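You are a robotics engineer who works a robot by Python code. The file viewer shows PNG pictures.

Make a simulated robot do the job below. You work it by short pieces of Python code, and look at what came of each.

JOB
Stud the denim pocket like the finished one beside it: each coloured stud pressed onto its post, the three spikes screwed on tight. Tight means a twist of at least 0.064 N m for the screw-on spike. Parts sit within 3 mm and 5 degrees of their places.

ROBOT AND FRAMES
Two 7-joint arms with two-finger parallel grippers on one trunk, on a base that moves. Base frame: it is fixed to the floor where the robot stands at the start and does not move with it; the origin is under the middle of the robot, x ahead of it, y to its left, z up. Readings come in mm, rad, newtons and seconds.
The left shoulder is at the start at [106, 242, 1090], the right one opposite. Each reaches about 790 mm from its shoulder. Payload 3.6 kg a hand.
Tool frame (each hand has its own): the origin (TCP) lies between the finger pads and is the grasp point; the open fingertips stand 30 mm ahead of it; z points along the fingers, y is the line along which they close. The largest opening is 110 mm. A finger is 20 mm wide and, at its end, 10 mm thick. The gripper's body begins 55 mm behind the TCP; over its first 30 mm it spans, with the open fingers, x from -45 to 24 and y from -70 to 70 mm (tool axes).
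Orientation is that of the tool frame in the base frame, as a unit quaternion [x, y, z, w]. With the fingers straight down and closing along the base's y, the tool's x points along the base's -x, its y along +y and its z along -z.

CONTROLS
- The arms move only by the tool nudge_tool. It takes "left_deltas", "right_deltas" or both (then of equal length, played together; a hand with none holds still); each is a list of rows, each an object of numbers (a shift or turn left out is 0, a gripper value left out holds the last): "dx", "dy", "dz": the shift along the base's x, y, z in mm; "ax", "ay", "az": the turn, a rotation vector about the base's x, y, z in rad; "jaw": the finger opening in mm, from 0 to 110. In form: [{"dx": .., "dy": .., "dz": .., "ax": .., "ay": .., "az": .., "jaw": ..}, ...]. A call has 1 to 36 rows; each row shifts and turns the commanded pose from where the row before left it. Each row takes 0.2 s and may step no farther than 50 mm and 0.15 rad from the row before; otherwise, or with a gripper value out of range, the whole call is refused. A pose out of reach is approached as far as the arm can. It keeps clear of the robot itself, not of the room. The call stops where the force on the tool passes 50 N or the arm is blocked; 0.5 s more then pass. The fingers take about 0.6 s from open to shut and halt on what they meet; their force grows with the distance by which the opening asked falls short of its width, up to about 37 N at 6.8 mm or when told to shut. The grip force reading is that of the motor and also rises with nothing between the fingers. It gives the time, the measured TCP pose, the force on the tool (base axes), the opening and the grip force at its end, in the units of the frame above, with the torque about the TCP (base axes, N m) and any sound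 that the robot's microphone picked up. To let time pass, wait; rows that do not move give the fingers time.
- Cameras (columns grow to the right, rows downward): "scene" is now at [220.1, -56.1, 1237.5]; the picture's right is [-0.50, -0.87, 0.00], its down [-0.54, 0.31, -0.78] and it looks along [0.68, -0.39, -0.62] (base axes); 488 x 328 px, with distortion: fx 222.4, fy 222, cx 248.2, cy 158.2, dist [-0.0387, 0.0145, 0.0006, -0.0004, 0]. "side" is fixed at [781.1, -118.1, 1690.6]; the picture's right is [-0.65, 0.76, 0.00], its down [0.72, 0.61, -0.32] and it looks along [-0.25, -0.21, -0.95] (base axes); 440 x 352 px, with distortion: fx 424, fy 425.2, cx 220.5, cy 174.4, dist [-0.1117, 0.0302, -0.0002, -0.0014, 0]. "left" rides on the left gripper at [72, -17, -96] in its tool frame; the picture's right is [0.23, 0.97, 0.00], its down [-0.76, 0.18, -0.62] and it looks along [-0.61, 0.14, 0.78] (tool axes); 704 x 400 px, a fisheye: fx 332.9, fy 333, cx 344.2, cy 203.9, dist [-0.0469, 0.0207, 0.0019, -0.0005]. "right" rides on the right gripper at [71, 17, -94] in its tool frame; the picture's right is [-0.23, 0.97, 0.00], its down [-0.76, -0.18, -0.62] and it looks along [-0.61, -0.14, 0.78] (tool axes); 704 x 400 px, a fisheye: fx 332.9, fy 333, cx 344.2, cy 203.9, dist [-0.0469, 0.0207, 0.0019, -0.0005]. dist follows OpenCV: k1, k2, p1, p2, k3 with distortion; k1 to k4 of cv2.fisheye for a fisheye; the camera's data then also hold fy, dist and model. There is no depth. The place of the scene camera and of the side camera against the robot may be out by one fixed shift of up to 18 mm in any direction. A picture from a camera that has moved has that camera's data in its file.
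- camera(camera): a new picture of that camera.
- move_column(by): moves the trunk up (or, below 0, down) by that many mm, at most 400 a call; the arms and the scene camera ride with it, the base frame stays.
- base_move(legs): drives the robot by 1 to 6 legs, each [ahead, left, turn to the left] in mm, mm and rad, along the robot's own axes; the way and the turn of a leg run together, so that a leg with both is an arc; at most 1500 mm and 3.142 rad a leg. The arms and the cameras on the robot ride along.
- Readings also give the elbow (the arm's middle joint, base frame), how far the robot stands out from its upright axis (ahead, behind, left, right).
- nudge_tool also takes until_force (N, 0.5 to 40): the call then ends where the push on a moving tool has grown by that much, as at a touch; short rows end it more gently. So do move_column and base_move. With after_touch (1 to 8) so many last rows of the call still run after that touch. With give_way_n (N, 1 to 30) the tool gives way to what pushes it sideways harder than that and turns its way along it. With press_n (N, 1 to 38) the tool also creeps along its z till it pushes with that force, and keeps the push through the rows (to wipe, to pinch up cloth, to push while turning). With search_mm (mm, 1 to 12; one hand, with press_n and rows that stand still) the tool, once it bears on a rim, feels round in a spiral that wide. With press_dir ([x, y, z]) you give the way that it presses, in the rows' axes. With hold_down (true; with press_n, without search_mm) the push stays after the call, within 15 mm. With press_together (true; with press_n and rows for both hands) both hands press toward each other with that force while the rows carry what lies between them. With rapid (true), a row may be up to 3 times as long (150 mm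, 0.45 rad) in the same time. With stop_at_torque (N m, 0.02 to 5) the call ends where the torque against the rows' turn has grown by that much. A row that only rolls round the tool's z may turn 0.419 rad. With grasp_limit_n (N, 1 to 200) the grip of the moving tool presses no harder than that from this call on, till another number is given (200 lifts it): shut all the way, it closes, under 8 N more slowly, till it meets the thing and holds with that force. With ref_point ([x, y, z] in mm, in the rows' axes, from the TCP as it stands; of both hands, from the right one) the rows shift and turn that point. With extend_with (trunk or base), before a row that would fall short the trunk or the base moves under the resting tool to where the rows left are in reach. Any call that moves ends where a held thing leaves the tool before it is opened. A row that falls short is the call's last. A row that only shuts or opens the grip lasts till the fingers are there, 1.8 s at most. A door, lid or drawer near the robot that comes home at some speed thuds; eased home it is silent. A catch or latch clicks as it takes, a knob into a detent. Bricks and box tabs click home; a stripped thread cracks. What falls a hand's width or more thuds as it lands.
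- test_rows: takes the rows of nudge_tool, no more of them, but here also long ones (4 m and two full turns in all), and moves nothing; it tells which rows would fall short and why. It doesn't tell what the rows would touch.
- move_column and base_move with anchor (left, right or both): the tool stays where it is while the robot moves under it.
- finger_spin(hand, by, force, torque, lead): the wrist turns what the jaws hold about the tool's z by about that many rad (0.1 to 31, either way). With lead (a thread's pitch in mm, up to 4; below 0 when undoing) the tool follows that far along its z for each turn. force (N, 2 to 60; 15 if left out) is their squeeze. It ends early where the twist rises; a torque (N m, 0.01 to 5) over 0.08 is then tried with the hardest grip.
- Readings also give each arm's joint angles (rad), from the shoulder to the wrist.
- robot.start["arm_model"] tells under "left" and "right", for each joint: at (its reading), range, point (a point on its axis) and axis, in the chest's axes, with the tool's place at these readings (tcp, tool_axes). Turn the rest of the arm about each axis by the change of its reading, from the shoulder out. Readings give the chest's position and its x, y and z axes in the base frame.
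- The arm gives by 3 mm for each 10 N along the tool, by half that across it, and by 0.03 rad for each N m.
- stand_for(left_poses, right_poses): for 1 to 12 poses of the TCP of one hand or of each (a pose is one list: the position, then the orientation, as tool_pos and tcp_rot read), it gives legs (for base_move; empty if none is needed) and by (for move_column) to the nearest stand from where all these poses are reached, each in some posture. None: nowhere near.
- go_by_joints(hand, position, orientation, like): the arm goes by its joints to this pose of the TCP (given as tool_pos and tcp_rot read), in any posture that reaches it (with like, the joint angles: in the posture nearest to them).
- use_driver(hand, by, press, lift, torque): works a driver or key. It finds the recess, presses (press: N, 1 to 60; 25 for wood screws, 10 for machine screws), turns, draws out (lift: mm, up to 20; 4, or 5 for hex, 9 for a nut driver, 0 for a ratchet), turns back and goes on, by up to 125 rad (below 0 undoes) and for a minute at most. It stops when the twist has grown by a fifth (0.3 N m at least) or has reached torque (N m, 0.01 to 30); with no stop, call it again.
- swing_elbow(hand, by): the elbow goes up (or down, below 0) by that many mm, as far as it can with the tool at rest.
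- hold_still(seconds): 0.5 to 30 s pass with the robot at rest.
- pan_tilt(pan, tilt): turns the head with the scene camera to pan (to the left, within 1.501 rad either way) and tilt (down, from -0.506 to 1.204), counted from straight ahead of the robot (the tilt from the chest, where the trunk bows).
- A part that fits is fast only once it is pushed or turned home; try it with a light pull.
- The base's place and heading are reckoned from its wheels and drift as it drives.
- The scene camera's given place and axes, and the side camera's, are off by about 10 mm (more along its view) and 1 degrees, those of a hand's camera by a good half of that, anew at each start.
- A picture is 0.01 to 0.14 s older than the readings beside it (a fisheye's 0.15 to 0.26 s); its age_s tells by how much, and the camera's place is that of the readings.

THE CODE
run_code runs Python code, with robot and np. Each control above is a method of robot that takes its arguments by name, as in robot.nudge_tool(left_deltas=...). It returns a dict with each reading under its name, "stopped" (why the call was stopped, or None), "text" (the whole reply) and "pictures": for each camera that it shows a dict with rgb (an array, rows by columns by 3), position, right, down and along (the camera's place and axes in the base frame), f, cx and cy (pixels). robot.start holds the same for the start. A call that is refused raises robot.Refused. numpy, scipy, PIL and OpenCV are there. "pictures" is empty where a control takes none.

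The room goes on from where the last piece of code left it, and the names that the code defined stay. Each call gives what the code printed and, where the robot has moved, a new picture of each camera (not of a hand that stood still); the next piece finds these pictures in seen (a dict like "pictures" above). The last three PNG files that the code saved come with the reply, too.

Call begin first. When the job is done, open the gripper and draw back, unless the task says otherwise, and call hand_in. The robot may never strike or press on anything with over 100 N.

Request:
begin()

```text
The code runs in /workdir/runs/start0.
time_s: 0.0
left_tool_pos: [409.4, 50.1, 1092.7]
left_tcp_rot: [0.001, 1.0, 0.0, 0.0]
left_wrist_force: [-0.1, -0.1, 0.5]
left_torque: [0.0, -0.01, 0.01]
left_finger_gap: 109.8
left_finger_force: 0.0
left_joint angles: [2.45, 0.391, -1.648, 1.862, 2.794, -1.909, 2.063]
left_elbow: [349.9, 336.7, 1265.4]
right_tool_pos: [440.9, -360.5, 1085.6]
right_tcp_rot: [0.0, 1.0, -0.001, 0.0]
right_wrist_force: [-0.7, -0.1, 0.0]
right_torque: [-0.05, -0.01, 0.04]
right_finger_gap: 110.4
right_finger_force: 0.0
right_joint angles: [2.534, 1.185, -1.831, 1.887, 2.861, -2.395, 1.63]
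right_elbow: [220.6, -517.2, 1178.9]
trunk travel left (down, up): [-208.0, 555.0]
robot x, y, heading: [4.0, 2.1, 0.0]
stands out: [493.0, 270.0, 390.0, 590.0]
chest position: [88.6, 0.1, 1095.4]
chest axes: [[0.9702, 0.0, -0.2425], [0.0, 1.0, 0.0001], [0.2425, -0.0001, 0.9702]]
head pan, tilt: [-0.522, 0.668]
at 0 s; pictures: scene, right, left, side
```

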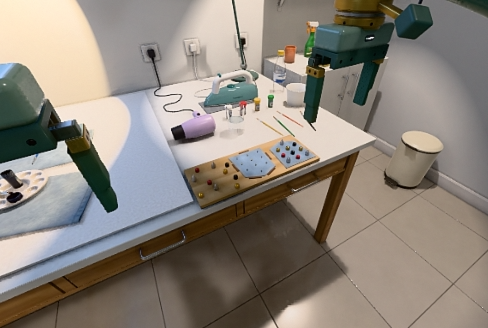

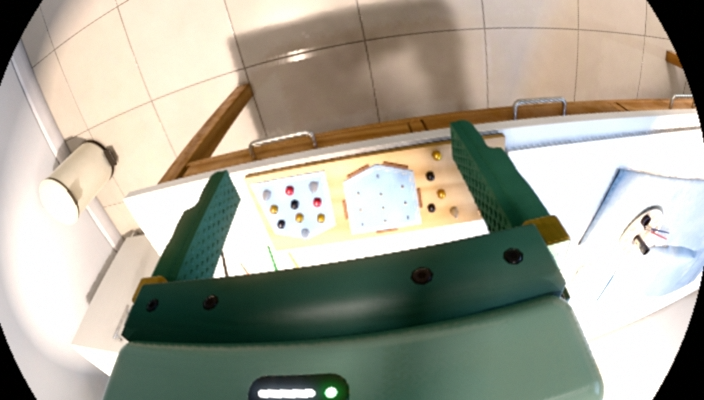

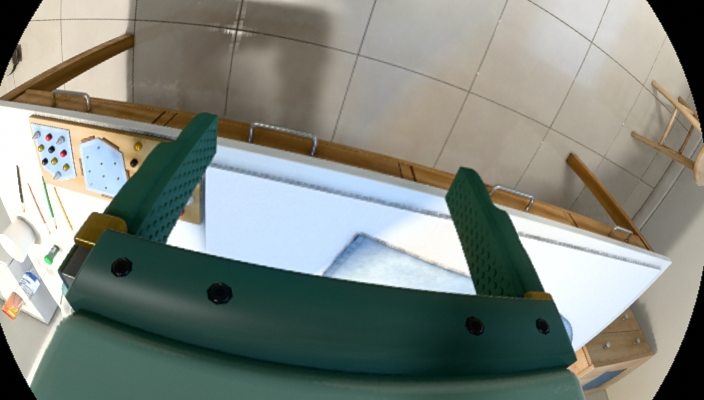

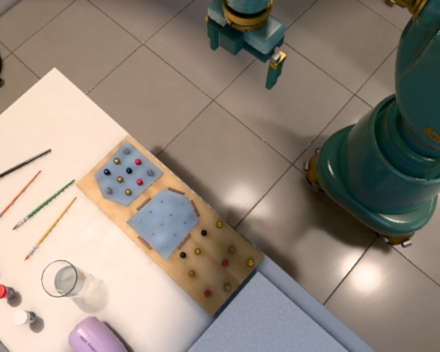

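```python
import cv2
from PIL import Image
print(robot.start.keys())
for k,p in robot.start['pictures'].items():
    print(k,{a:(b if a!='rgb' else b.shape) for a,b in p.items()})
print(robot.start['arm_model'])
def crop(p,box,s,name):
    im=Image.fromarray(p['rgb']).crop(box)
    im=im.resize((int(im.width*s),int(im.height*s)),Image.BICUBIC); im.save(name)
P=robot.start['pictures']
crop(P['side'],(60,120,280,330),5,'a.png')
crop(P['right'],(230,120,520,260),4,'b.png')
crop(P['scene'],(170,120,330,220),7,'c.png')
```

```text
dict_keys(['stopped', 'text', 'time_s', 'left_tool_pos', 'left_tcp_rot', 'left_wrist_force', 'left_torque', 'left_finger_gap', 'left_finger_force', 'left_joint angles', 'left_elbow', 'right_tool_pos', 'right_tcp_rot', 'right_wrist_force', 'right_torque', 'right_finger_gap', 'right_finger_force', 'right_joint angles', 'right_elbow', 'trunk travel left (down, up)', 'robot x, y, heading', 'stands out', 'chest position', 'chest axes', 'head pan, tilt', 'pictures', 'arm_model'])
scene {'position': array([ 220.1,  -56.1, 1237.5]), 'right': array([-4.983e-01, -8.670e-01,  2.000e-04]), 'down': array([-0.5382,  0.3092, -0.7841]), 'along': array([ 0.6797, -0.3908, -0.6207]), 'f': 222.4, 'cx': 248.2, 'cy': 158.2, 'fy': 222.0, 'dist': array([-0.0387,  0.0145,  0.0006, -0.0004,  0.    ]), 'model': 'radial', 'age_s': 0.016, 'rgb': (328, 488, 3)}
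right {'position': array([ 370.2, -344.2, 1178.8]), 'right': array([ 2.283e-01,  9.736e-01, -9.000e-04]), 'down': array([ 0.7613, -0.1779,  0.6236]), 'along': array([ 0.607 , -0.1431, -0.7817]), 'f': 332.9, 'cx': 344.2, 'cy': 203.9, 'fy': 333.0, 'dist': array([-0.0469,  0.0207,  0.0019, -0.0005]), 'model': 'fisheye', 'age_s': 0.241, 'rgb': (400, 704, 3)}
left {'position': array([ 336.3,   33.9, 1188.3]), 'right': array([-2.280e-01,  9.736e-01, -4.000e-04]), 'down': array([0.761 , 0.1784, 0.6237]), 'along': array([ 0.6074,  0.1419, -0.7816]), 'f': 332.9, 'cx': 344.2, 'cy': 203.9, 'fy': 333.0, 'dist': array([-0.0469,  0.0207,  0.0019, -0.0005]), 'model': 'fisheye', 'age_s': 0.242, 'rgb': (400, 704, 3)}
side {'position': array([ 781.1, -118.1, 1690.6]), 'right': array([-0.6477,  0.7619,  0.    ]), 'down': array([ 0.7209,  0.6129, -0.3235]), 'along': array([-0.2464, -0.2095, -0.9462]), 'f': 424.0, 'cx': 220.5, 'cy': 174.4, 'fy': 425.2, 'dist': array([-0.1117,  0.0302, -0.0002, -0.0014,  0.    ]), 'model': 'radial', 'age_s': 0.022, 'rgb': (352, 440, 3)}
{'left': {'at': [2.44957, 0.39043, -1.64829, 1.86192, 2.79427, -1.90869, 2.06246], 'range': [[-1.15192, 2.96706], [-0.40143, 2.56563], [-2.56563, 2.56563], [0.03491, 2.51327], [-2.86234, 2.86234], [-2.86234, 2.86234], [-3.00197, 3.00197]], 'point': [[19.3, 173.8, 0.1], [19.3, 241.9, 0.1], [74.5, 277.5, 66.8], [212.1, 333.7, 229.5], [242.1, 245.2, 254.0], [265.5, 50.8, 259.5], [278.8, 50.8, 206.2]], 'axis': [[0.0, -1.0, 0.0001], [-0.7704, 0.0001, 0.6376], [-0.5896, -0.3806, -0.7124], [0.7493, 0.0714, -0.6584], [-0.1195, 0.9924, -0.0283], [-0.8619, 0.4088, 0.3002], [-0.2424, 0.0001, 0.9702]], 'slides': [False, False, False, False, False, False, False], 'tcp': [311.5, 50.8, 75.2], 'tool_axes': [[-0.9702, -0.0001, -0.2424], [-0.0001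, 1.0, -0.0001], [0.2424, -0.0001, -0.9702]]}, 'right': {'at': [2.53387, 1.1856, -1.83172, 1.88635, 2.8599, -2.39372, 1.62979], 'range': [[-1.15192, 2.96706], [-0.40143, 2.56563], [-2.56563, 2.56563], [0.03491, 2.51327], [-2.86234, 2.86234], [-2.86234, 2.86234], [-3.00197, 3.00197]], 'point': [[19.3, -173.5, 0.2], [19.3, -241.6, 0.2], [39.4, -328.3, 29.1], [107.3, -520.1, 113.7], [176.9, -484.2, 170.2], [298.4, -360.2, 261.0], [311.8, -360.3, 207.6]], 'axis': [[0.0, -1.0, 0.0001], [0.8213, -0.0001, -0.5705], [0.2144, -0.9267, 0.3088], [-0.6571, 0.0971, 0.7475], [0.6205, 0.6328, 0.4633], [0.96, 0.0508, -0.2755], [0.2427, -0.0012, -0.9701]], 'slides': [False, False, False, False, False, False, False], 'tcp': [344.5, -360.5, 76.6], 'tool_axes': [[-0.9701, -0.0004, -0.2427], [-0.0001, 1.0, -0.0013], [0.2427, -0.0012, -0.9701]]}}
at 0 s; pictures: a.png, b.png, c.png
```

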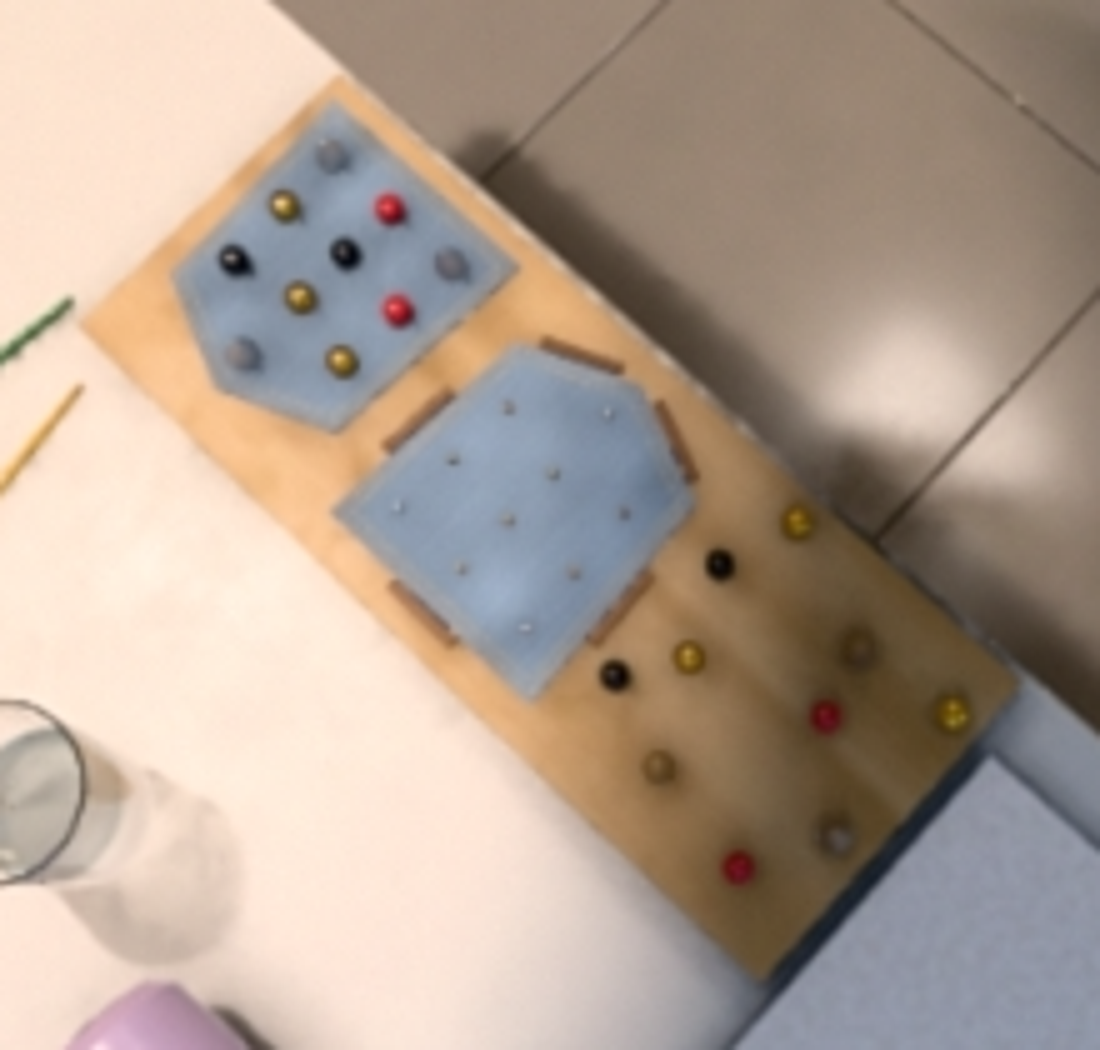

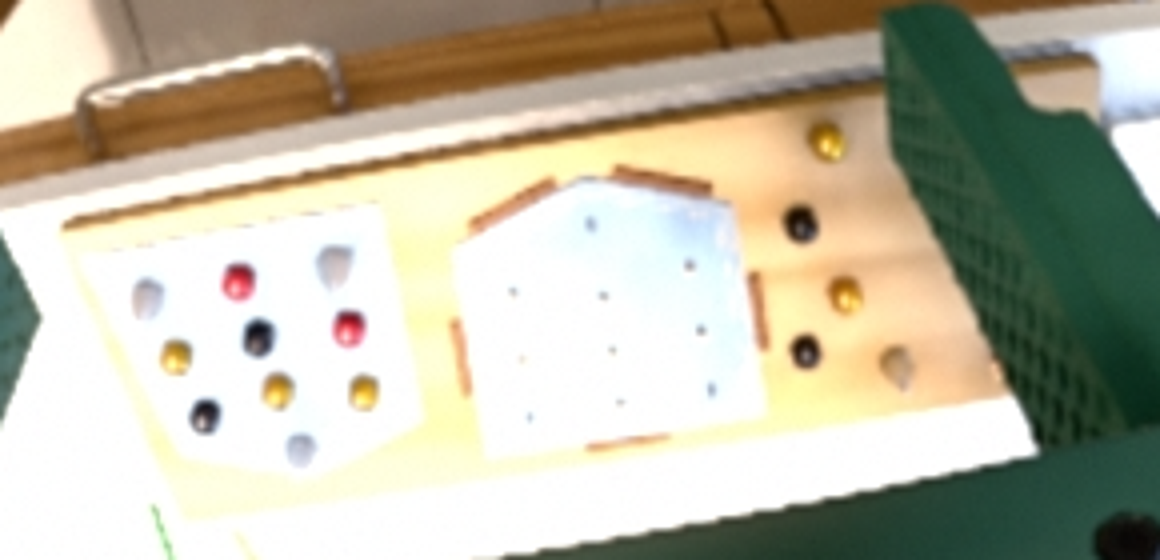

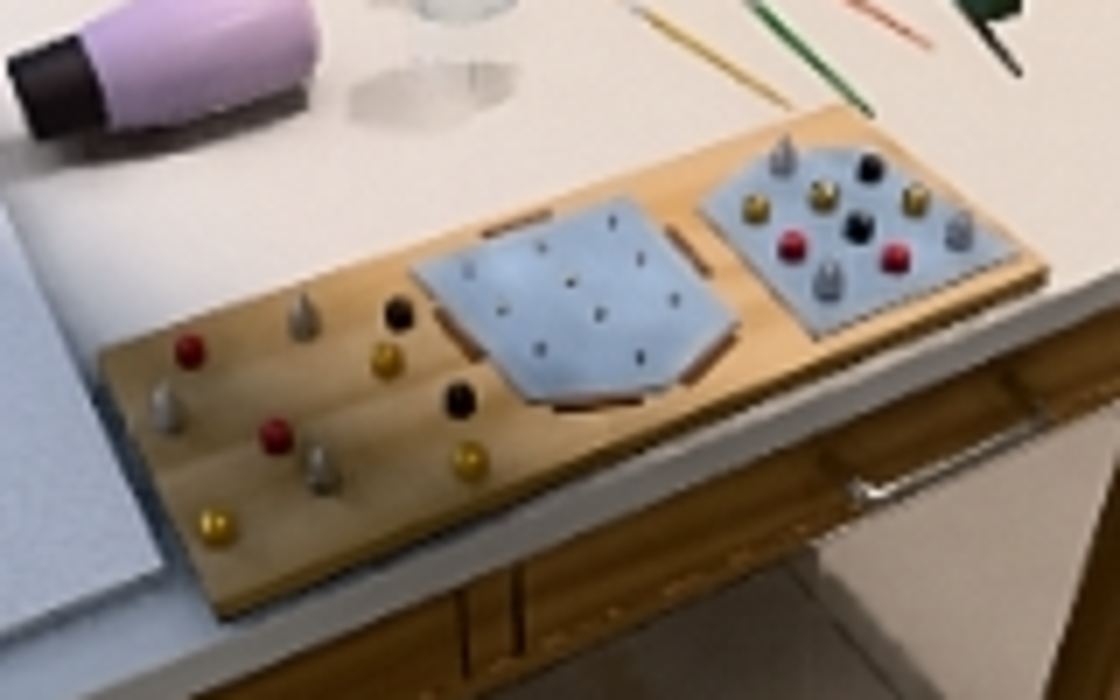

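```python
from scipy.spatial.transform import Rotation as Rot
from scipy.optimize import least_squares
def KD(p): return np.array([[p['f'],0,p['cx']],[0,p['fy'],p['cy']],[0,0,1.]]),np.array(p['dist'],float)
def Rc(p): return np.array([p['right'],p['down'],p['along']]).T
def und(p,uv):
    K,D=KD(p); uv=np.array(uv,float).reshape(-1,1,2)
    if p['model']=='fisheye': n=cv2.fisheye.undistortPoints(uv,K,D[:4])
    else: n=cv2.undistortPoints(uv,K,D)
    n=n.reshape(-1,2); d=np.c_[n,np.ones(len(n))]
    return d/np.linalg.norm(d,axis=1)[:,None]
def ray(p,uv): return und(p,uv)@Rc(p).T
def projc(p,c):
    K,D=KD(p); c=np.array(c,float).reshape(-1,3)
    if p['model']=='fisheye':
        r=np.hypot(c[:,0],c[:,1]); th=np.arctan2(r,c[:,2])
        td=th*(1+D[0]*th**2+D[1]*th**4+D[2]*th**6+D[3]*th**8)
        s=td/np.maximum(r,1e-9)
        return np.c_[K[0,0]*c[:,0]*s+K[0,2],K[1,1]*c[:,1]*s+K[1,2]]
    return cv2.projectPoints(c.reshape(-1,1,3),np.zeros(3),np.zeros(3),K,D)[0].reshape(-1,2)
def proj(p,X): return projc(p,(np.array(X,float).reshape(-1,3)-p['position'])@Rc(p))
def onz(p,uv,z):
    d=ray(p,uv); t=(z-p['position'][2])/d[:,2]; return p['position']+d*t[:,None]
def tri(obs):
    A=np.zeros((3,3));b=np.zeros(3)
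    for p,uv in obs:
        d=ray(p,uv)[0];M=np.eye(3)-np.outer(d,d);A+=M;b+=M@p['position']
    X=np.linalg.solve(A,b)
    return X,[np.round(proj(p,X)[0]-uv,1) for p,uv in obs]
np.set_printoptions(precision=2,suppress=True,linewidth=150)
S=lambda x,y:(60+x/5-.5,120+y/5-.5)
R_=lambda x,y:(230+x/4-.5,120+y/4-.5)
C=lambda x,y:(170+x/7-.5,120+y/7-.5)
for n,s,r,c in [('gold near',(797,522),(826,141),(469,461)),('black',(720,565),(800,223),(460,399)),('gold',(689,657),(845,295),(386,359)),('black2',(615,676),(805,352),(399,313)),
  ('fin black c',(345,253),(258,338),(859,227)),('fin red',(390,208),(238,282),(895,258)),('post tip',(608,412),(590,224),(641,357)),('post c',(508,519),(612,350),(571,281))]:
    print(n,*tri([(P['side'],S(*s)),(P['right'],R_(*r)),(P['scene'],C(*c))]))
```

```text
gold near [ 633.72 -258.1   766.92] [array([-3.5, -1.3]), array([6.3, 0.5]), array([1.1, 1.4])]
black [ 669.54 -271.63  766.29] [array([-3.3, -1.6]), array([5.7, 1. ]), array([0.9, 1.5])]
gold [ 709.21 -255.18  765.94] [array([-3.4, -1.4]), array([5.7, 1.2]), array([1. , 1.6])]
black2 [ 735.88 -274.12  765.59] [array([-3.2, -1.6]), array([5.3, 1.4]), array([0.9, 1.6])]
fin black c [ 670.74 -491.48  777.68] [array([-0.8, -1.4]), array([2.7, 3. ]), array([0.5, 1.4])]
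fin red [ 641.69 -489.88  779.22] [array([-0.6, -1.3]), array([2.6, 2.9]), array([0.6, 1.3])]
post tip [ 649.31 -352.75  771.57] [array([-2.2, -1.4]), array([4.9, 1.4]), array([0.9, 1.3])]
post c [ 714.1  -354.58  768.49] [array([-2.2, -1.5]), array([4.5, 1.8]), array([0.9, 1.4])]
at 0 s; pictures: none, as the robot has not moved
```

```python
for n,s in [('b1',(340,72)),('b2',(80,322)),('b3',(765,980)),('b4',(1018,680)),('glass',(15,790)),('red',(738,867)),('gold',(953,714))]:
    print(n,onz(P['side'],S(*s),760))
def qdown(yaw=0): return (Rot.from_euler('z',yaw)*Rot.from_quat([0,1,0,0])).as_quat()
poses=[list(p)+list(qdown(y)) for p in [(770,-170,790),(630,-170,790),(750,-400,790),(640,-520,850)] for y in (-0.8,0,0.8)]
r=robot.stand_for(right_poses=poses); print(r['text'])
r=robot.test_rows(right_deltas=[{'dx':260,'dz':-150},{'dz':-140},{'az':1.0},{'az':-2.0},{'az':1.0},{'dx':70,'dy':190},{'az':1.0},{'az':-2.0}]); print(r['text'])
```

```text
b1 [[ 605.58 -561.65  760.  ]]
b2 [[ 775.25 -566.28  760.  ]]
b3 [[ 788.25 -133.97  760.  ]]
b4 [[ 620.86 -131.87  760.  ]]
glass [[ 942.88 -433.12  760.  ]]
red [[ 760.35 -173.17  760.  ]]
gold [[ 650.67 -144.31  760.  ]]
legs: [[150.0, 0.0, 0.0]]
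by: -100.0
right hand would fall short: row 1, 2, 3, 4, 5, 6, 7, 8 (row 1: the arm is stretched; short by 5.0 mm and 0.0 rad; the last pose is in reach with the trunk moved by -150.0 mm; with extend_with the robot looks for a place from which the rows are in reach)
at 0 s; pictures: scene, side
```

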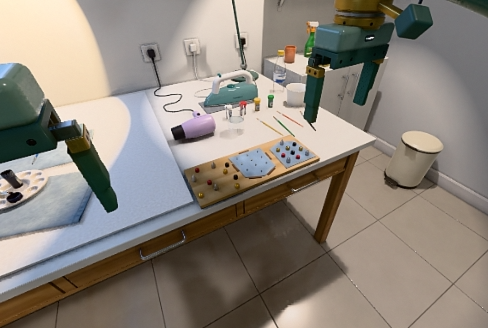

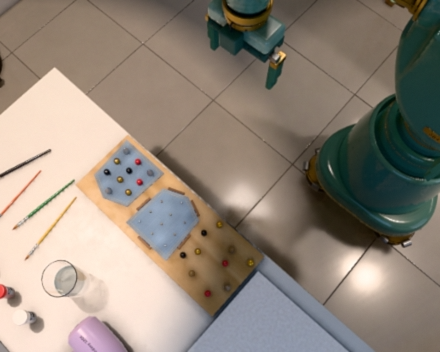

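```python
print(onz(P['side'],[(310,170),(350,215),(400,240)],80))
r=robot.base_move(legs=[[190,0,0]]); print(r['text'])
r=robot.move_column(by=-80); print(r['text'])
```

```text
[[ 112.45 -210.51   80.  ]
 [ 159.79   22.75   80.  ]
 [ 113.32  233.96   80.  ]]
time_s: 2.9
left_tool_pos: [599.2, 51.7, 1090.6]
left_tcp_rot: [0.0, 1.0, 0.0, -0.002]
left_wrist_force: [0.5, -0.2, -1.1]
left_torque: [-0.04, 0.04, -0.01]
left_finger_gap: 109.8
left_finger_force: 0.0
left_joint angles: [2.45, 0.391, -1.649, 1.861, 2.796, -1.909, 2.061]
left_elbow: [537.4, 334.2, 1264.7]
right_tool_pos: [630.4, -360.4, 1084.6]
right_tcp_rot: [0.0, 1.0, -0.001, -0.001]
right_wrist_force: [-0.1, -0.3, -0.9]
right_torque: [0.0, -0.01, 0.01]
right_finger_gap: 110.4
right_finger_force: 0.1
right_joint angles: [2.534, 1.185, -1.833, 1.885, 2.861, -2.395, 1.63]
right_elbow: [407.5, -520.2, 1178.5]
trunk travel left (down, up): [-208.0, 555.0]
robot x, y, heading: [187.1, 2.8, 0.001]
stands out: [495.0, 303.0, 390.0, 590.0]
chest position: [275.5, 0.7, 1094.7]
chest axes: [[0.9698, -0.0001, -0.2438], [0.0001, 1.0, 0.0001], [0.2438, -0.0002, 0.9698]]
head pan, tilt: [-0.522, 0.668]
time_s: 4.4
left_tool_pos: [596.2, 51.8, 1013.2]
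left_tcp_rot: [-0.001, 1.0, 0.0, 0.001]
left_wrist_force: [-0.8, 1.1, 0.2]
left_torque: [-0.01, -0.01, 0.0]
left_finger_gap: 109.8
left_finger_force: 0.1
left_joint angles: [2.724, 0.393, -1.754, 1.965, 2.847, -1.74, 1.99]
left_elbow: [540.7, 333.2, 1218.8]
right_tool_pos: [632.7, -359.5, 1002.2]
right_tcp_rot: [0.001, 1.0, -0.002, -0.005]
right_wrist_force: [-0.7, -0.5, -0.7]
right_torque: [0.02, 0.0, 0.04]
right_finger_gap: 110.4
right_finger_force: 0.0
right_joint angles: [2.965, 1.208, -2.171, 1.991, 2.866, -2.276, 1.555]
right_elbow: [408.5, -522.5, 1116.0]
trunk travel left (down, up): [-128.0, 635.0]
robot x, y, heading: [186.8, 2.8, 0.001]
stands out: [499.0, 303.0, 395.0, 598.0]
chest position: [311.0, 0.6, 1014.9]
chest axes: [[0.9399, -0.0002, -0.3416], [0.0002, 1.0, 0.0], [0.3416, -0.0001, 0.9399]]
head pan, tilt: [-0.522, 0.668]
at 4 s; pictures: scene, right, left, side
```

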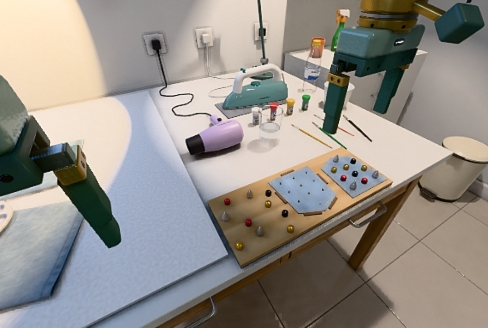

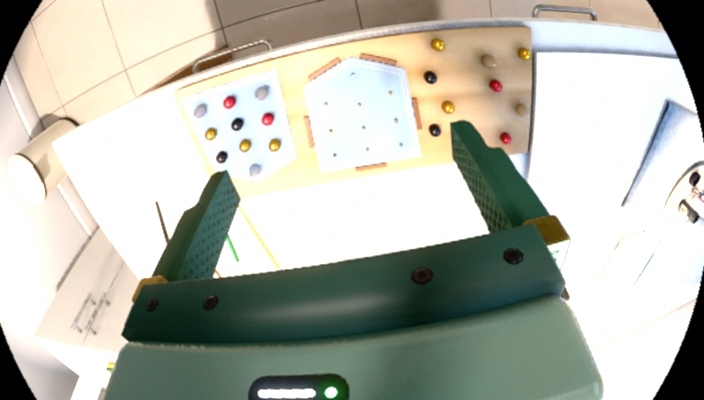

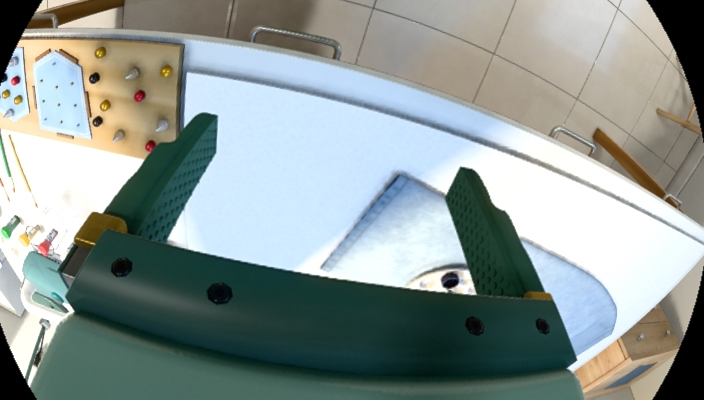

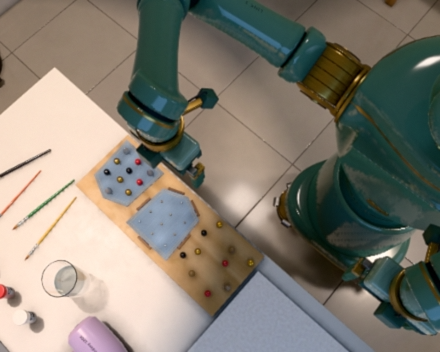

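```python
import time,pickle
st=r
def upd(r):
    global st
    st=r
    return r
def pos(h='right'): return np.array(st[h+'_tool_pos'],float)
def rot(h='right'): return Rot.from_quat(st[h+'_tcp_rot'])
def Rd(yaw=0): return Rot.from_quat(qdown(yaw))
def rows_for(d,rv,step=30,astep=0.12,jaw=None,n=None):
    if n is None: n=int(max(1,np.ceil(np.linalg.norm(d)/step),np.ceil(np.linalg.norm(rv)/astep)))
    row=dict(dx=d[0]/n,dy=d[1]/n,dz=d[2]/n,ax=rv[0]/n,ay=rv[1]/n,az=rv[2]/n)
    row={k:float(v) for k,v in row.items()}
    if jaw is not None: row['jaw']=float(jaw)
    return [dict(row) for _ in range(n)]
def brief(h='right'):
    e=(rot(h)*Rd(0).inv()).as_rotvec()
    print('t%.1f'%st['time_s'],h,'pos',pos(h),'rv',np.round(e,3).tolist(),'F',st[h+'_wrist_force'],'T',st[h+'_torque'],'gap',st[h+'_finger_gap'],'gf',st[h+'_finger_force'],'stop',st['stopped'])
def extra(r):
    keys=('time_s','left_','right_','trunk travel','robot x','stands out','chest','head pan')
    L=[l for l in r['text'].split('\n') if not l.startswith(keys)]
    if L: print('  >>',' | '.join(L))
def nudge(rows,h='right',**kw):
    r=upd(robot.nudge_tool(**{h+'_deltas':rows},**kw)); extra(r); return r
def goto(p=None,R=None,h='right',jaw=None,step=30,astep=0.12,quiet=False,**kw):
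    d=np.zeros(3) if p is None else np.array(p,float)-pos(h)
    rv=np.zeros(3) if R is None else (R*rot(h).inv()).as_rotvec()
    r=nudge(rows_for(d,rv,step,astep,jaw),h,**kw)
    if not quiet: brief(h)
    return r
shots=[]
def snap(h='right',tag=''):
    time.sleep(0.3)
    r=robot.camera(camera=h); p=r['pictures'][h]
    if 'right_tool_pos' in r: upd(r)
    p=dict(p); p['tag']=tag; p['cam']=h
    if h in('left','right'): p['tcp']=pos(h); p['q']=np.array(st[h+'_tcp_rot']); p['gap']=st[h+'_finger_gap']
    shots.append(p); return p
def save(p,name,s=2,box=None):
    crop(p,box or (0,0,p['rgb'].shape[1],p['rgb'].shape[0]),s,name)
goto([690,-355,900],Rd(0))
print(st['text'])
r=robot.camera(camera='right'); print(r.keys()); print(r['text'])
p=snap(); save(p,'a.png')
```

```text
>> right joints allow a turn about the tool's z of: [1.745, -5.061]
t5.9 right pos [ 691.1 -355.8  899.8] rv [0.006, 0.0, 0.0] F [0.2, -0.6, 0.4] T [-0.01, 0.0, 0.01] gap 110.4 gf 0.1 stop None
time_s: 5.9
left_tool_pos: [597.6, 50.9, 1011.8]
left_tcp_rot: [-0.001, 1.0, 0.0, 0.0]
left_wrist_force: [0.2, 0.9, 0.8]
left_torque: [-0.02, 0.02, 0.01]
left_finger_gap: 109.8
left_finger_force: 0.1
left_joint angles: [2.731, 0.393, -1.752, 1.963, 2.854, -1.745, 1.991]
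left_elbow: [541.7, 335.1, 1215.6]
right_tool_pos: [691.1, -355.8, 899.8]
right_tcp_rot: [0.0, 1.0, 0.003, 0.0]
right_wrist_force: [0.2, -0.6, 0.4]
right_torque: [-0.01, 0.0, 0.01]
right_finger_gap: 110.4
right_finger_force: 0.1
right_joint angles: [2.505, 1.197, -1.993, 1.95, 2.449, -1.965, 1.356]
right_elbow: [451.6, -520.7, 1072.9]
right joints allow a turn about the tool's z of: [1.745, -5.061]
trunk travel left (down, up): [-128.0, 635.0]
robot x, y, heading: [186.8, 2.8, 0.001]
stands out: [554.0, 303.0, 395.0, 594.0]
chest position: [313.0, 0.9, 1012.1]
chest axes: [[0.9385, -0.0002, -0.3454], [0.0002, 1.0, 0.0001], [0.3454, -0.0001, 0.9385]]
head pan, tilt: [-0.522, 0.668]
dict_keys(['stopped', 'text', 'taken', 'pictures'])
taken
at 6 s; pictures: scene, right, side, a.png
```

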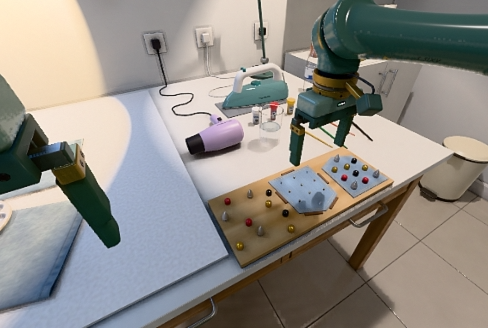

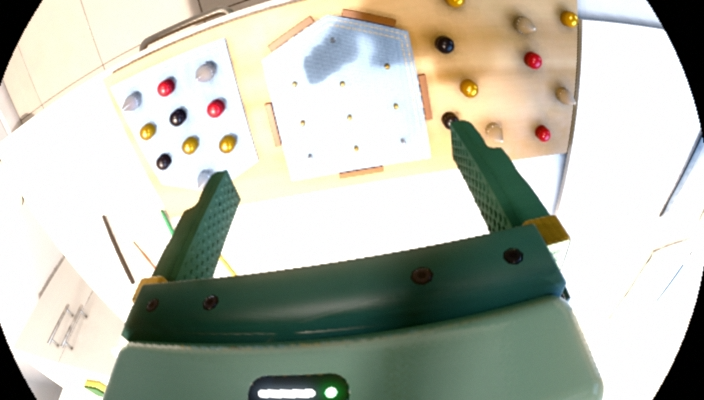

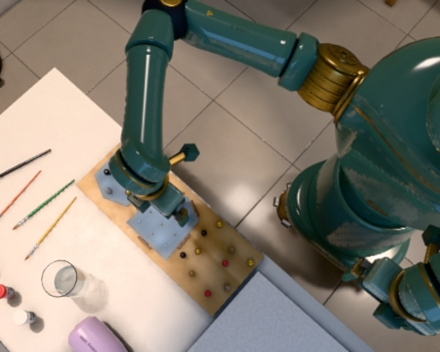

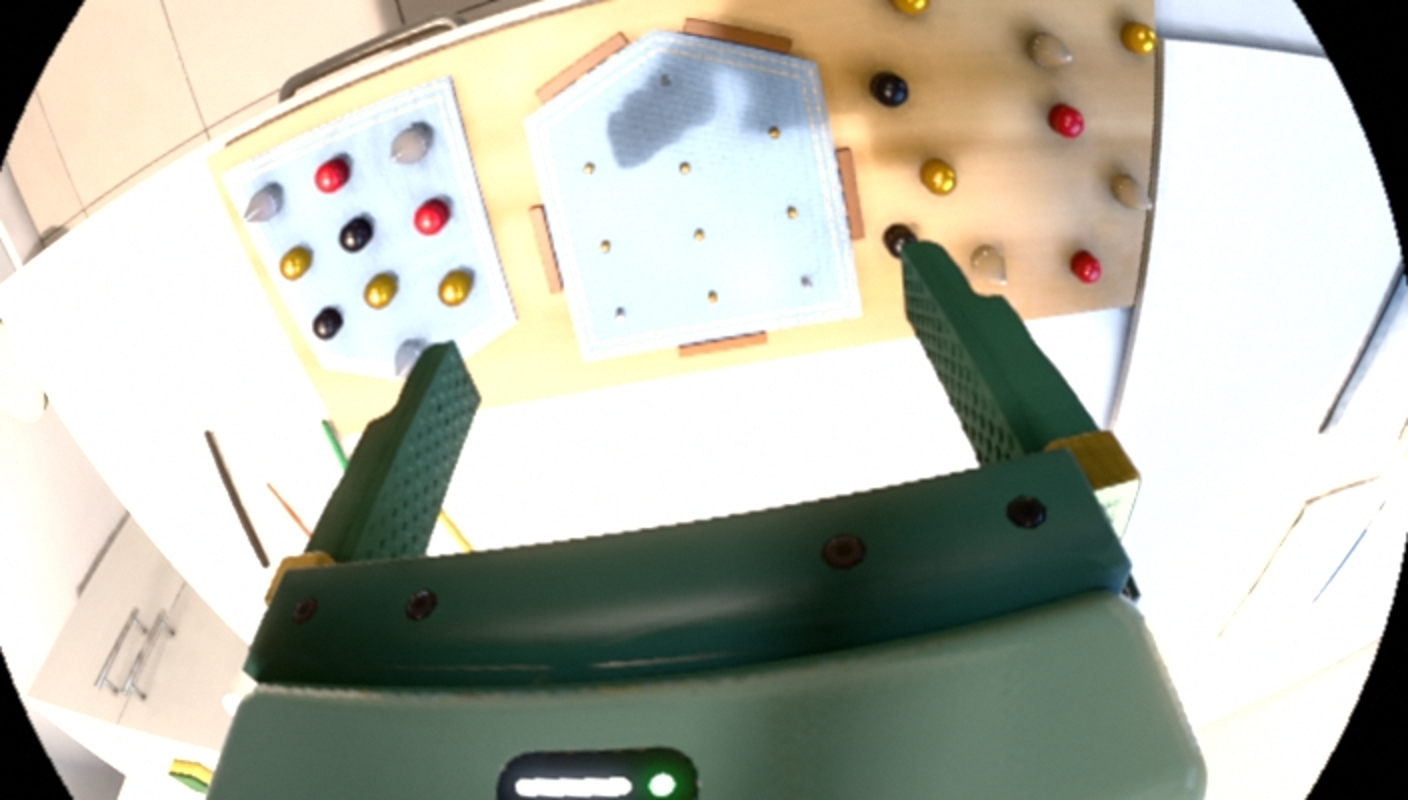

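```python
def extra(r):
    keys=('time_s','left_','right_','trunk travel','robot x','stands out','chest','head pan','right joints allow','left joints allow')
    L=[l for l in r['text'].split('\n') if not l.startswith(keys)]
    if L: print('  >>',' | '.join(L))
goto([670,-355,840],Rd(0)); p=snap(); save(p,'a.png',3,(130,0,600,260))
goto([670,-220,840],Rd(0)); p=snap(); save(p,'b.png',3,(130,0,600,260))
goto([660,-490,845],Rd(0)); p=snap(); save(p,'c.png',3,(130,0,600,260))
```

```text
t7.0 right pos [ 668.3 -353.9  838.1] rv [0.006, -0.002, 0.0] F [-0.1, -0.7, -0.2] T [0.0, -0.02, 0.01] gap 110.4 gf 0.1 stop None
t8.5 right pos [ 669.4 -220.   840.3] rv [-0.006, 0.004, 0.0] F [-0.3, 0.6, -0.1] T [-0.01, -0.04, 0.03] gap 110.4 gf 0.1 stop None
t11.7 right pos [ 662.5 -489.6  846.4] rv [-0.004, -0.004, 0.002] F [-0.6, 0.4, -0.1] T [0.0, 0.01, 0.0] gap 110.4 gf 0.1 stop None
at 12 s; pictures: scene, right, side, a.png, b.png, c.png
```

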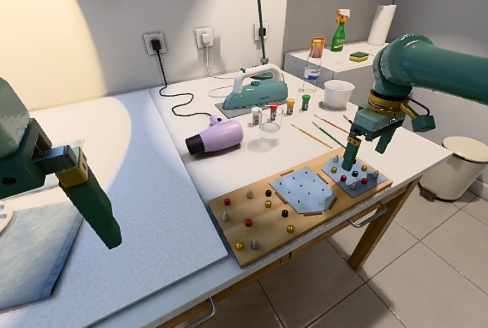

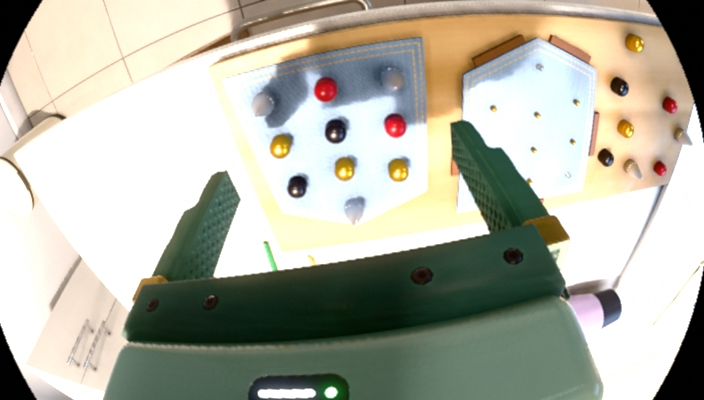

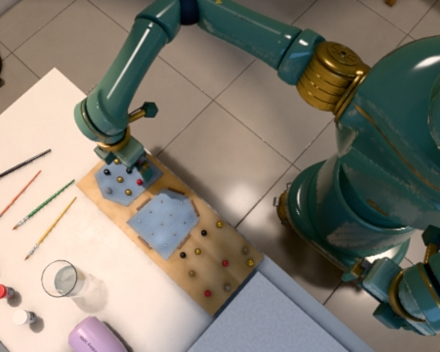

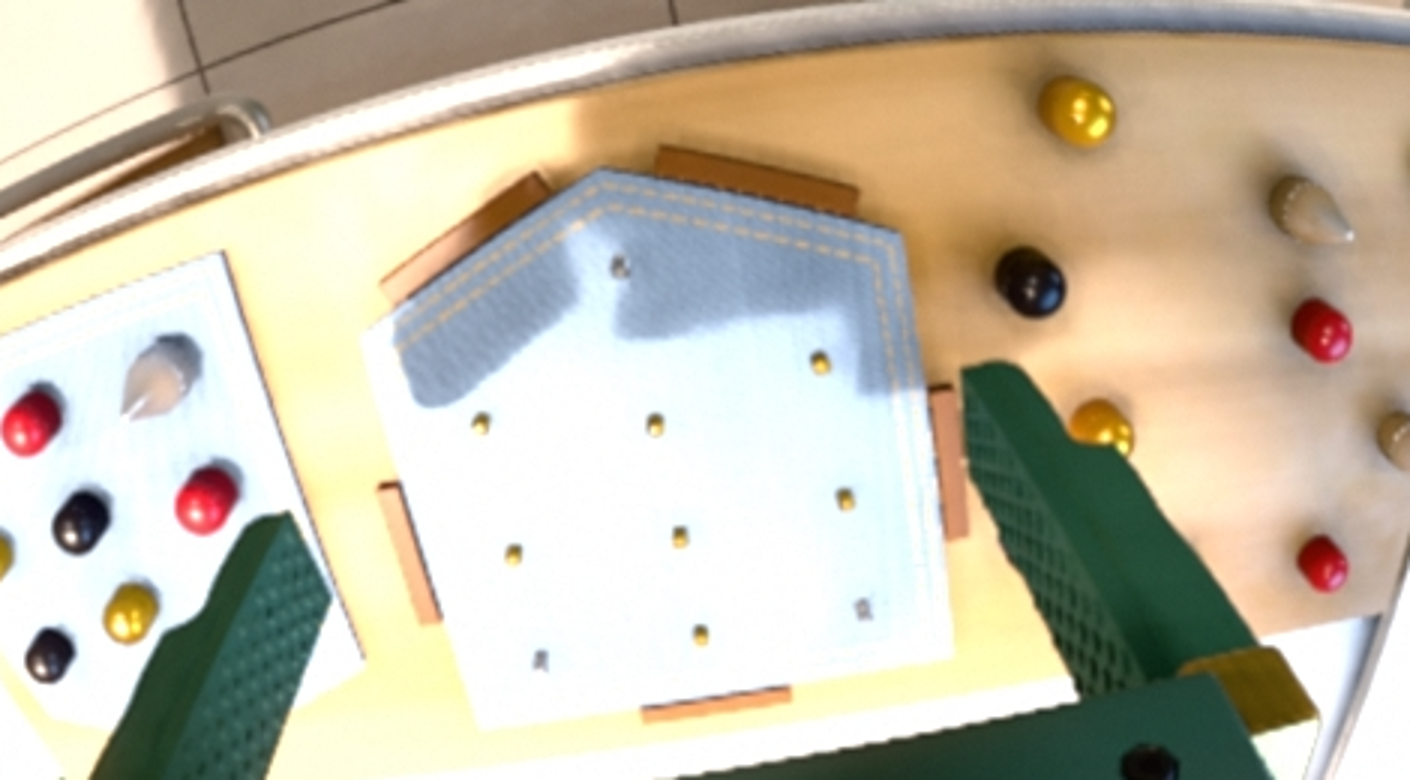

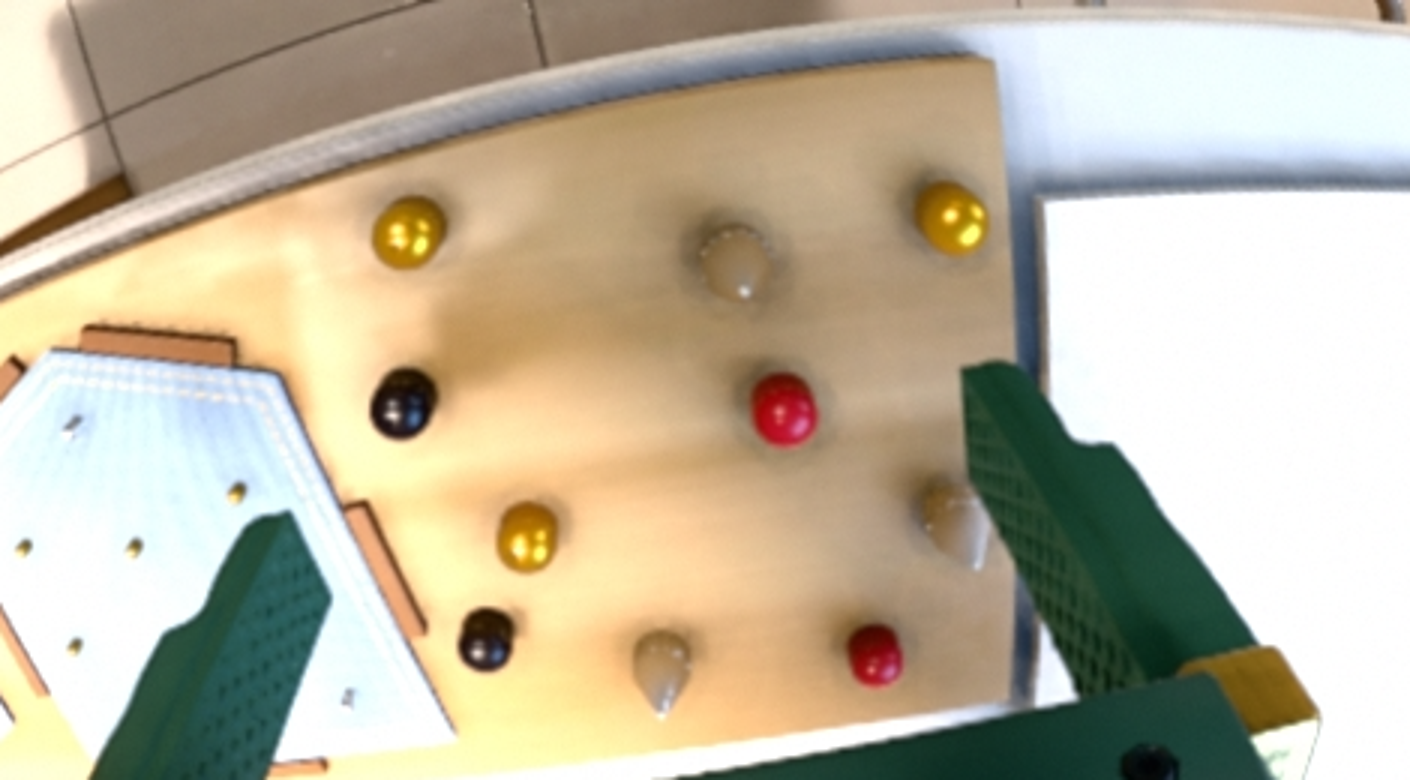

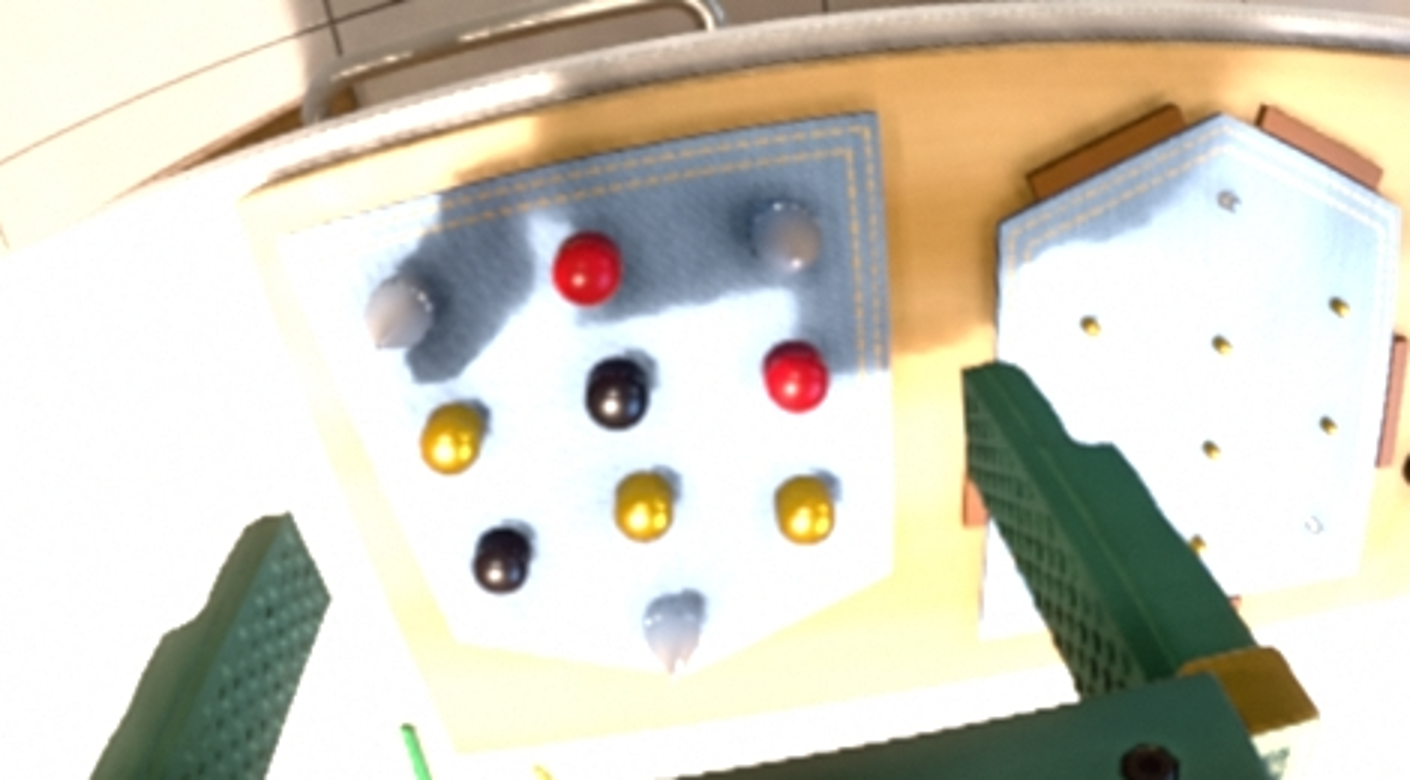

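```python
ctr=np.array([705,-330,765.])
def view(yaw,z=850,back=35,tilt=(0,0),c=ctr):
    R=Rot.from_euler('z',yaw)*Rot.from_rotvec([tilt[0],tilt[1],0])*Rd(0)
    p=c+Rot.from_euler('z',yaw).apply([-back,0,0]); p[2]=z
    goto(p,R,step=40,astep=0.14); return snap()
goto([660,-400,865],Rd(0))
for a in [(-1.2,850,35),(-0.6,870,40),(0,860,20,(0,-0.35)),(0,870,40,(0.3,0)),(0,870,40,(-0.3,0)),(0.8,850,35),(1.57,850,35),(2.3,860,35),(3.1,850,35)]:
    view(*a)
def sheet(ps,name,cols=3,s=0.75):
    ims=[cv2.resize(p['rgb'],None,fx=s,fy=s,interpolation=cv2.INTER_AREA) for p in ps]
    while len(ims)%cols: ims.append(ims[0]*0)
    Image.fromarray(np.vstack([np.hstack(ims[i:i+cols]) for i in range(0,len(ims),cols)])).save(name)
sheet(shots[-9:],'a.png')
print(len(shots))
for p in shots:
    Rt=Rot.from_quat(p['q']); print(Rt.inv().apply(p['position']-p['tcp']), np.round((Rt.inv()*Rot.from_matrix(Rc(p))).as_rotvec(),4).tolist(),p['age_s'])
```

```text
t13.2 right pos [ 658.3 -401.2  865.9] rv [-0.004, 0.004, 0.002] F [-0.3, -0.9, -0.8] T [0.01, -0.01, 0.0] gap 110.4 gf 0.0 stop None
t15.4 right pos [ 691.8 -297.5  848.8] rv [0.0, 0.0, -1.201] F [0.0, -0.2, 0.3] T [0.04, 0.0, -0.04] gap 110.4 gf 0.1 stop None
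t17.0 right pos [ 673.1 -307.6  870. ] rv [0.002, -0.006, -0.599] F [0.0, -0.1, 0.3] T [0.02, -0.02, 0.03] gap 110.4 gf 0.0 stop None
t18.4 right pos [ 686.3 -329.5  859.5] rv [0.004, -0.35, 0.004] F [-0.7, -0.2, 0.3] T [-0.02, -0.03, 0.0] gap 110.4 gf 0.1 stop None
t20.5 right pos [ 665.4 -330.2  869. ] rv [0.297, 0.004, -0.008] F [0.5, 0.2, -0.3] T [-0.03, 0.01, 0.01] gap 110.4 gf 0.1 stop None
t22.0 right pos [ 663.8 -331.3  871. ] rv [-0.301, 0.0, 0.002] F [-0.3, -0.1, 0.0] T [-0.01, -0.01, 0.02] gap 110.4 gf 0.1 stop None
t23.7 right pos [ 679.4 -355.   849.2] rv [0.002, 0.004, 0.799] F [0.6, 0.2, -0.5] T [0.02, 0.0, 0.01] gap 110.4 gf 0.0 stop None
t25.3 right pos [ 705.3 -364.8  851. ] rv [-0.0, -0.007, 1.574] F [0.3, 0.3, -0.1] T [0.01, -0.01, 0.0] gap 110.4 gf 0.1 stop None
t26.8 right pos [ 727.3 -355.9  860.3] rv [-0.005, 0.008, 2.301] F [0.5, 0.5, -0.2] T [0.0, 0.0, -0.03] gap 110.4 gf 0.1 stop None
t28.5 right pos [ 741.3 -331.4  848.8] rv [0.003, -0.003, 3.104] F [0.0, 0.6, 0.6] T [0.04, -0.01, 0.0] gap 110.4 gf 0.0 stop None
13
[ 72.5   19.56 -93.38] [-0.4767, -0.6062, 1.7219] 0.233
[ 70.51  16.16 -93.55] [-0.4755, -0.6047, 1.7226] 0.216
[ 71.58  17.04 -93.72] [-0.4786, -0.6019, 1.7254] 0.236
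[ 72.99  17.67 -93.66] [-0.478, -0.6036, 1.7234] 0.242
[ 71.38  17.27 -92.7 ] [-0.4795, -0.6039, 1.7252] 0.233
[ 72.32  17.63 -93.71] [-0.4778, -0.6042, 1.7248] 0.236
[ 71.78  17.37 -94.24] [-0.4756, -0.6045, 1.7239] 0.223
[ 72.8   16.53 -93.38] [-0.4772, -0.6008, 1.7241] 0.227
[ 71.54  17.32 -93.42] [-0.4793, -0.6033, 1.724] 0.246
[ 71.26  16.93 -93.94] [-0.4782, -0.6052, 1.7238] 0.217
[ 69.76  17.1  -93.07] [-0.4801, -0.6032, 1.7233] 0.22
[ 71.78  16.47 -92.5 ] [-0.4784, -0.6043, 1.7236] 0.24
[ 70.34  15.05 -93.37] [-0.4774, -0.6033, 1.7255] 0.227
at 28 s; pictures: scene, right, side, a.png
```

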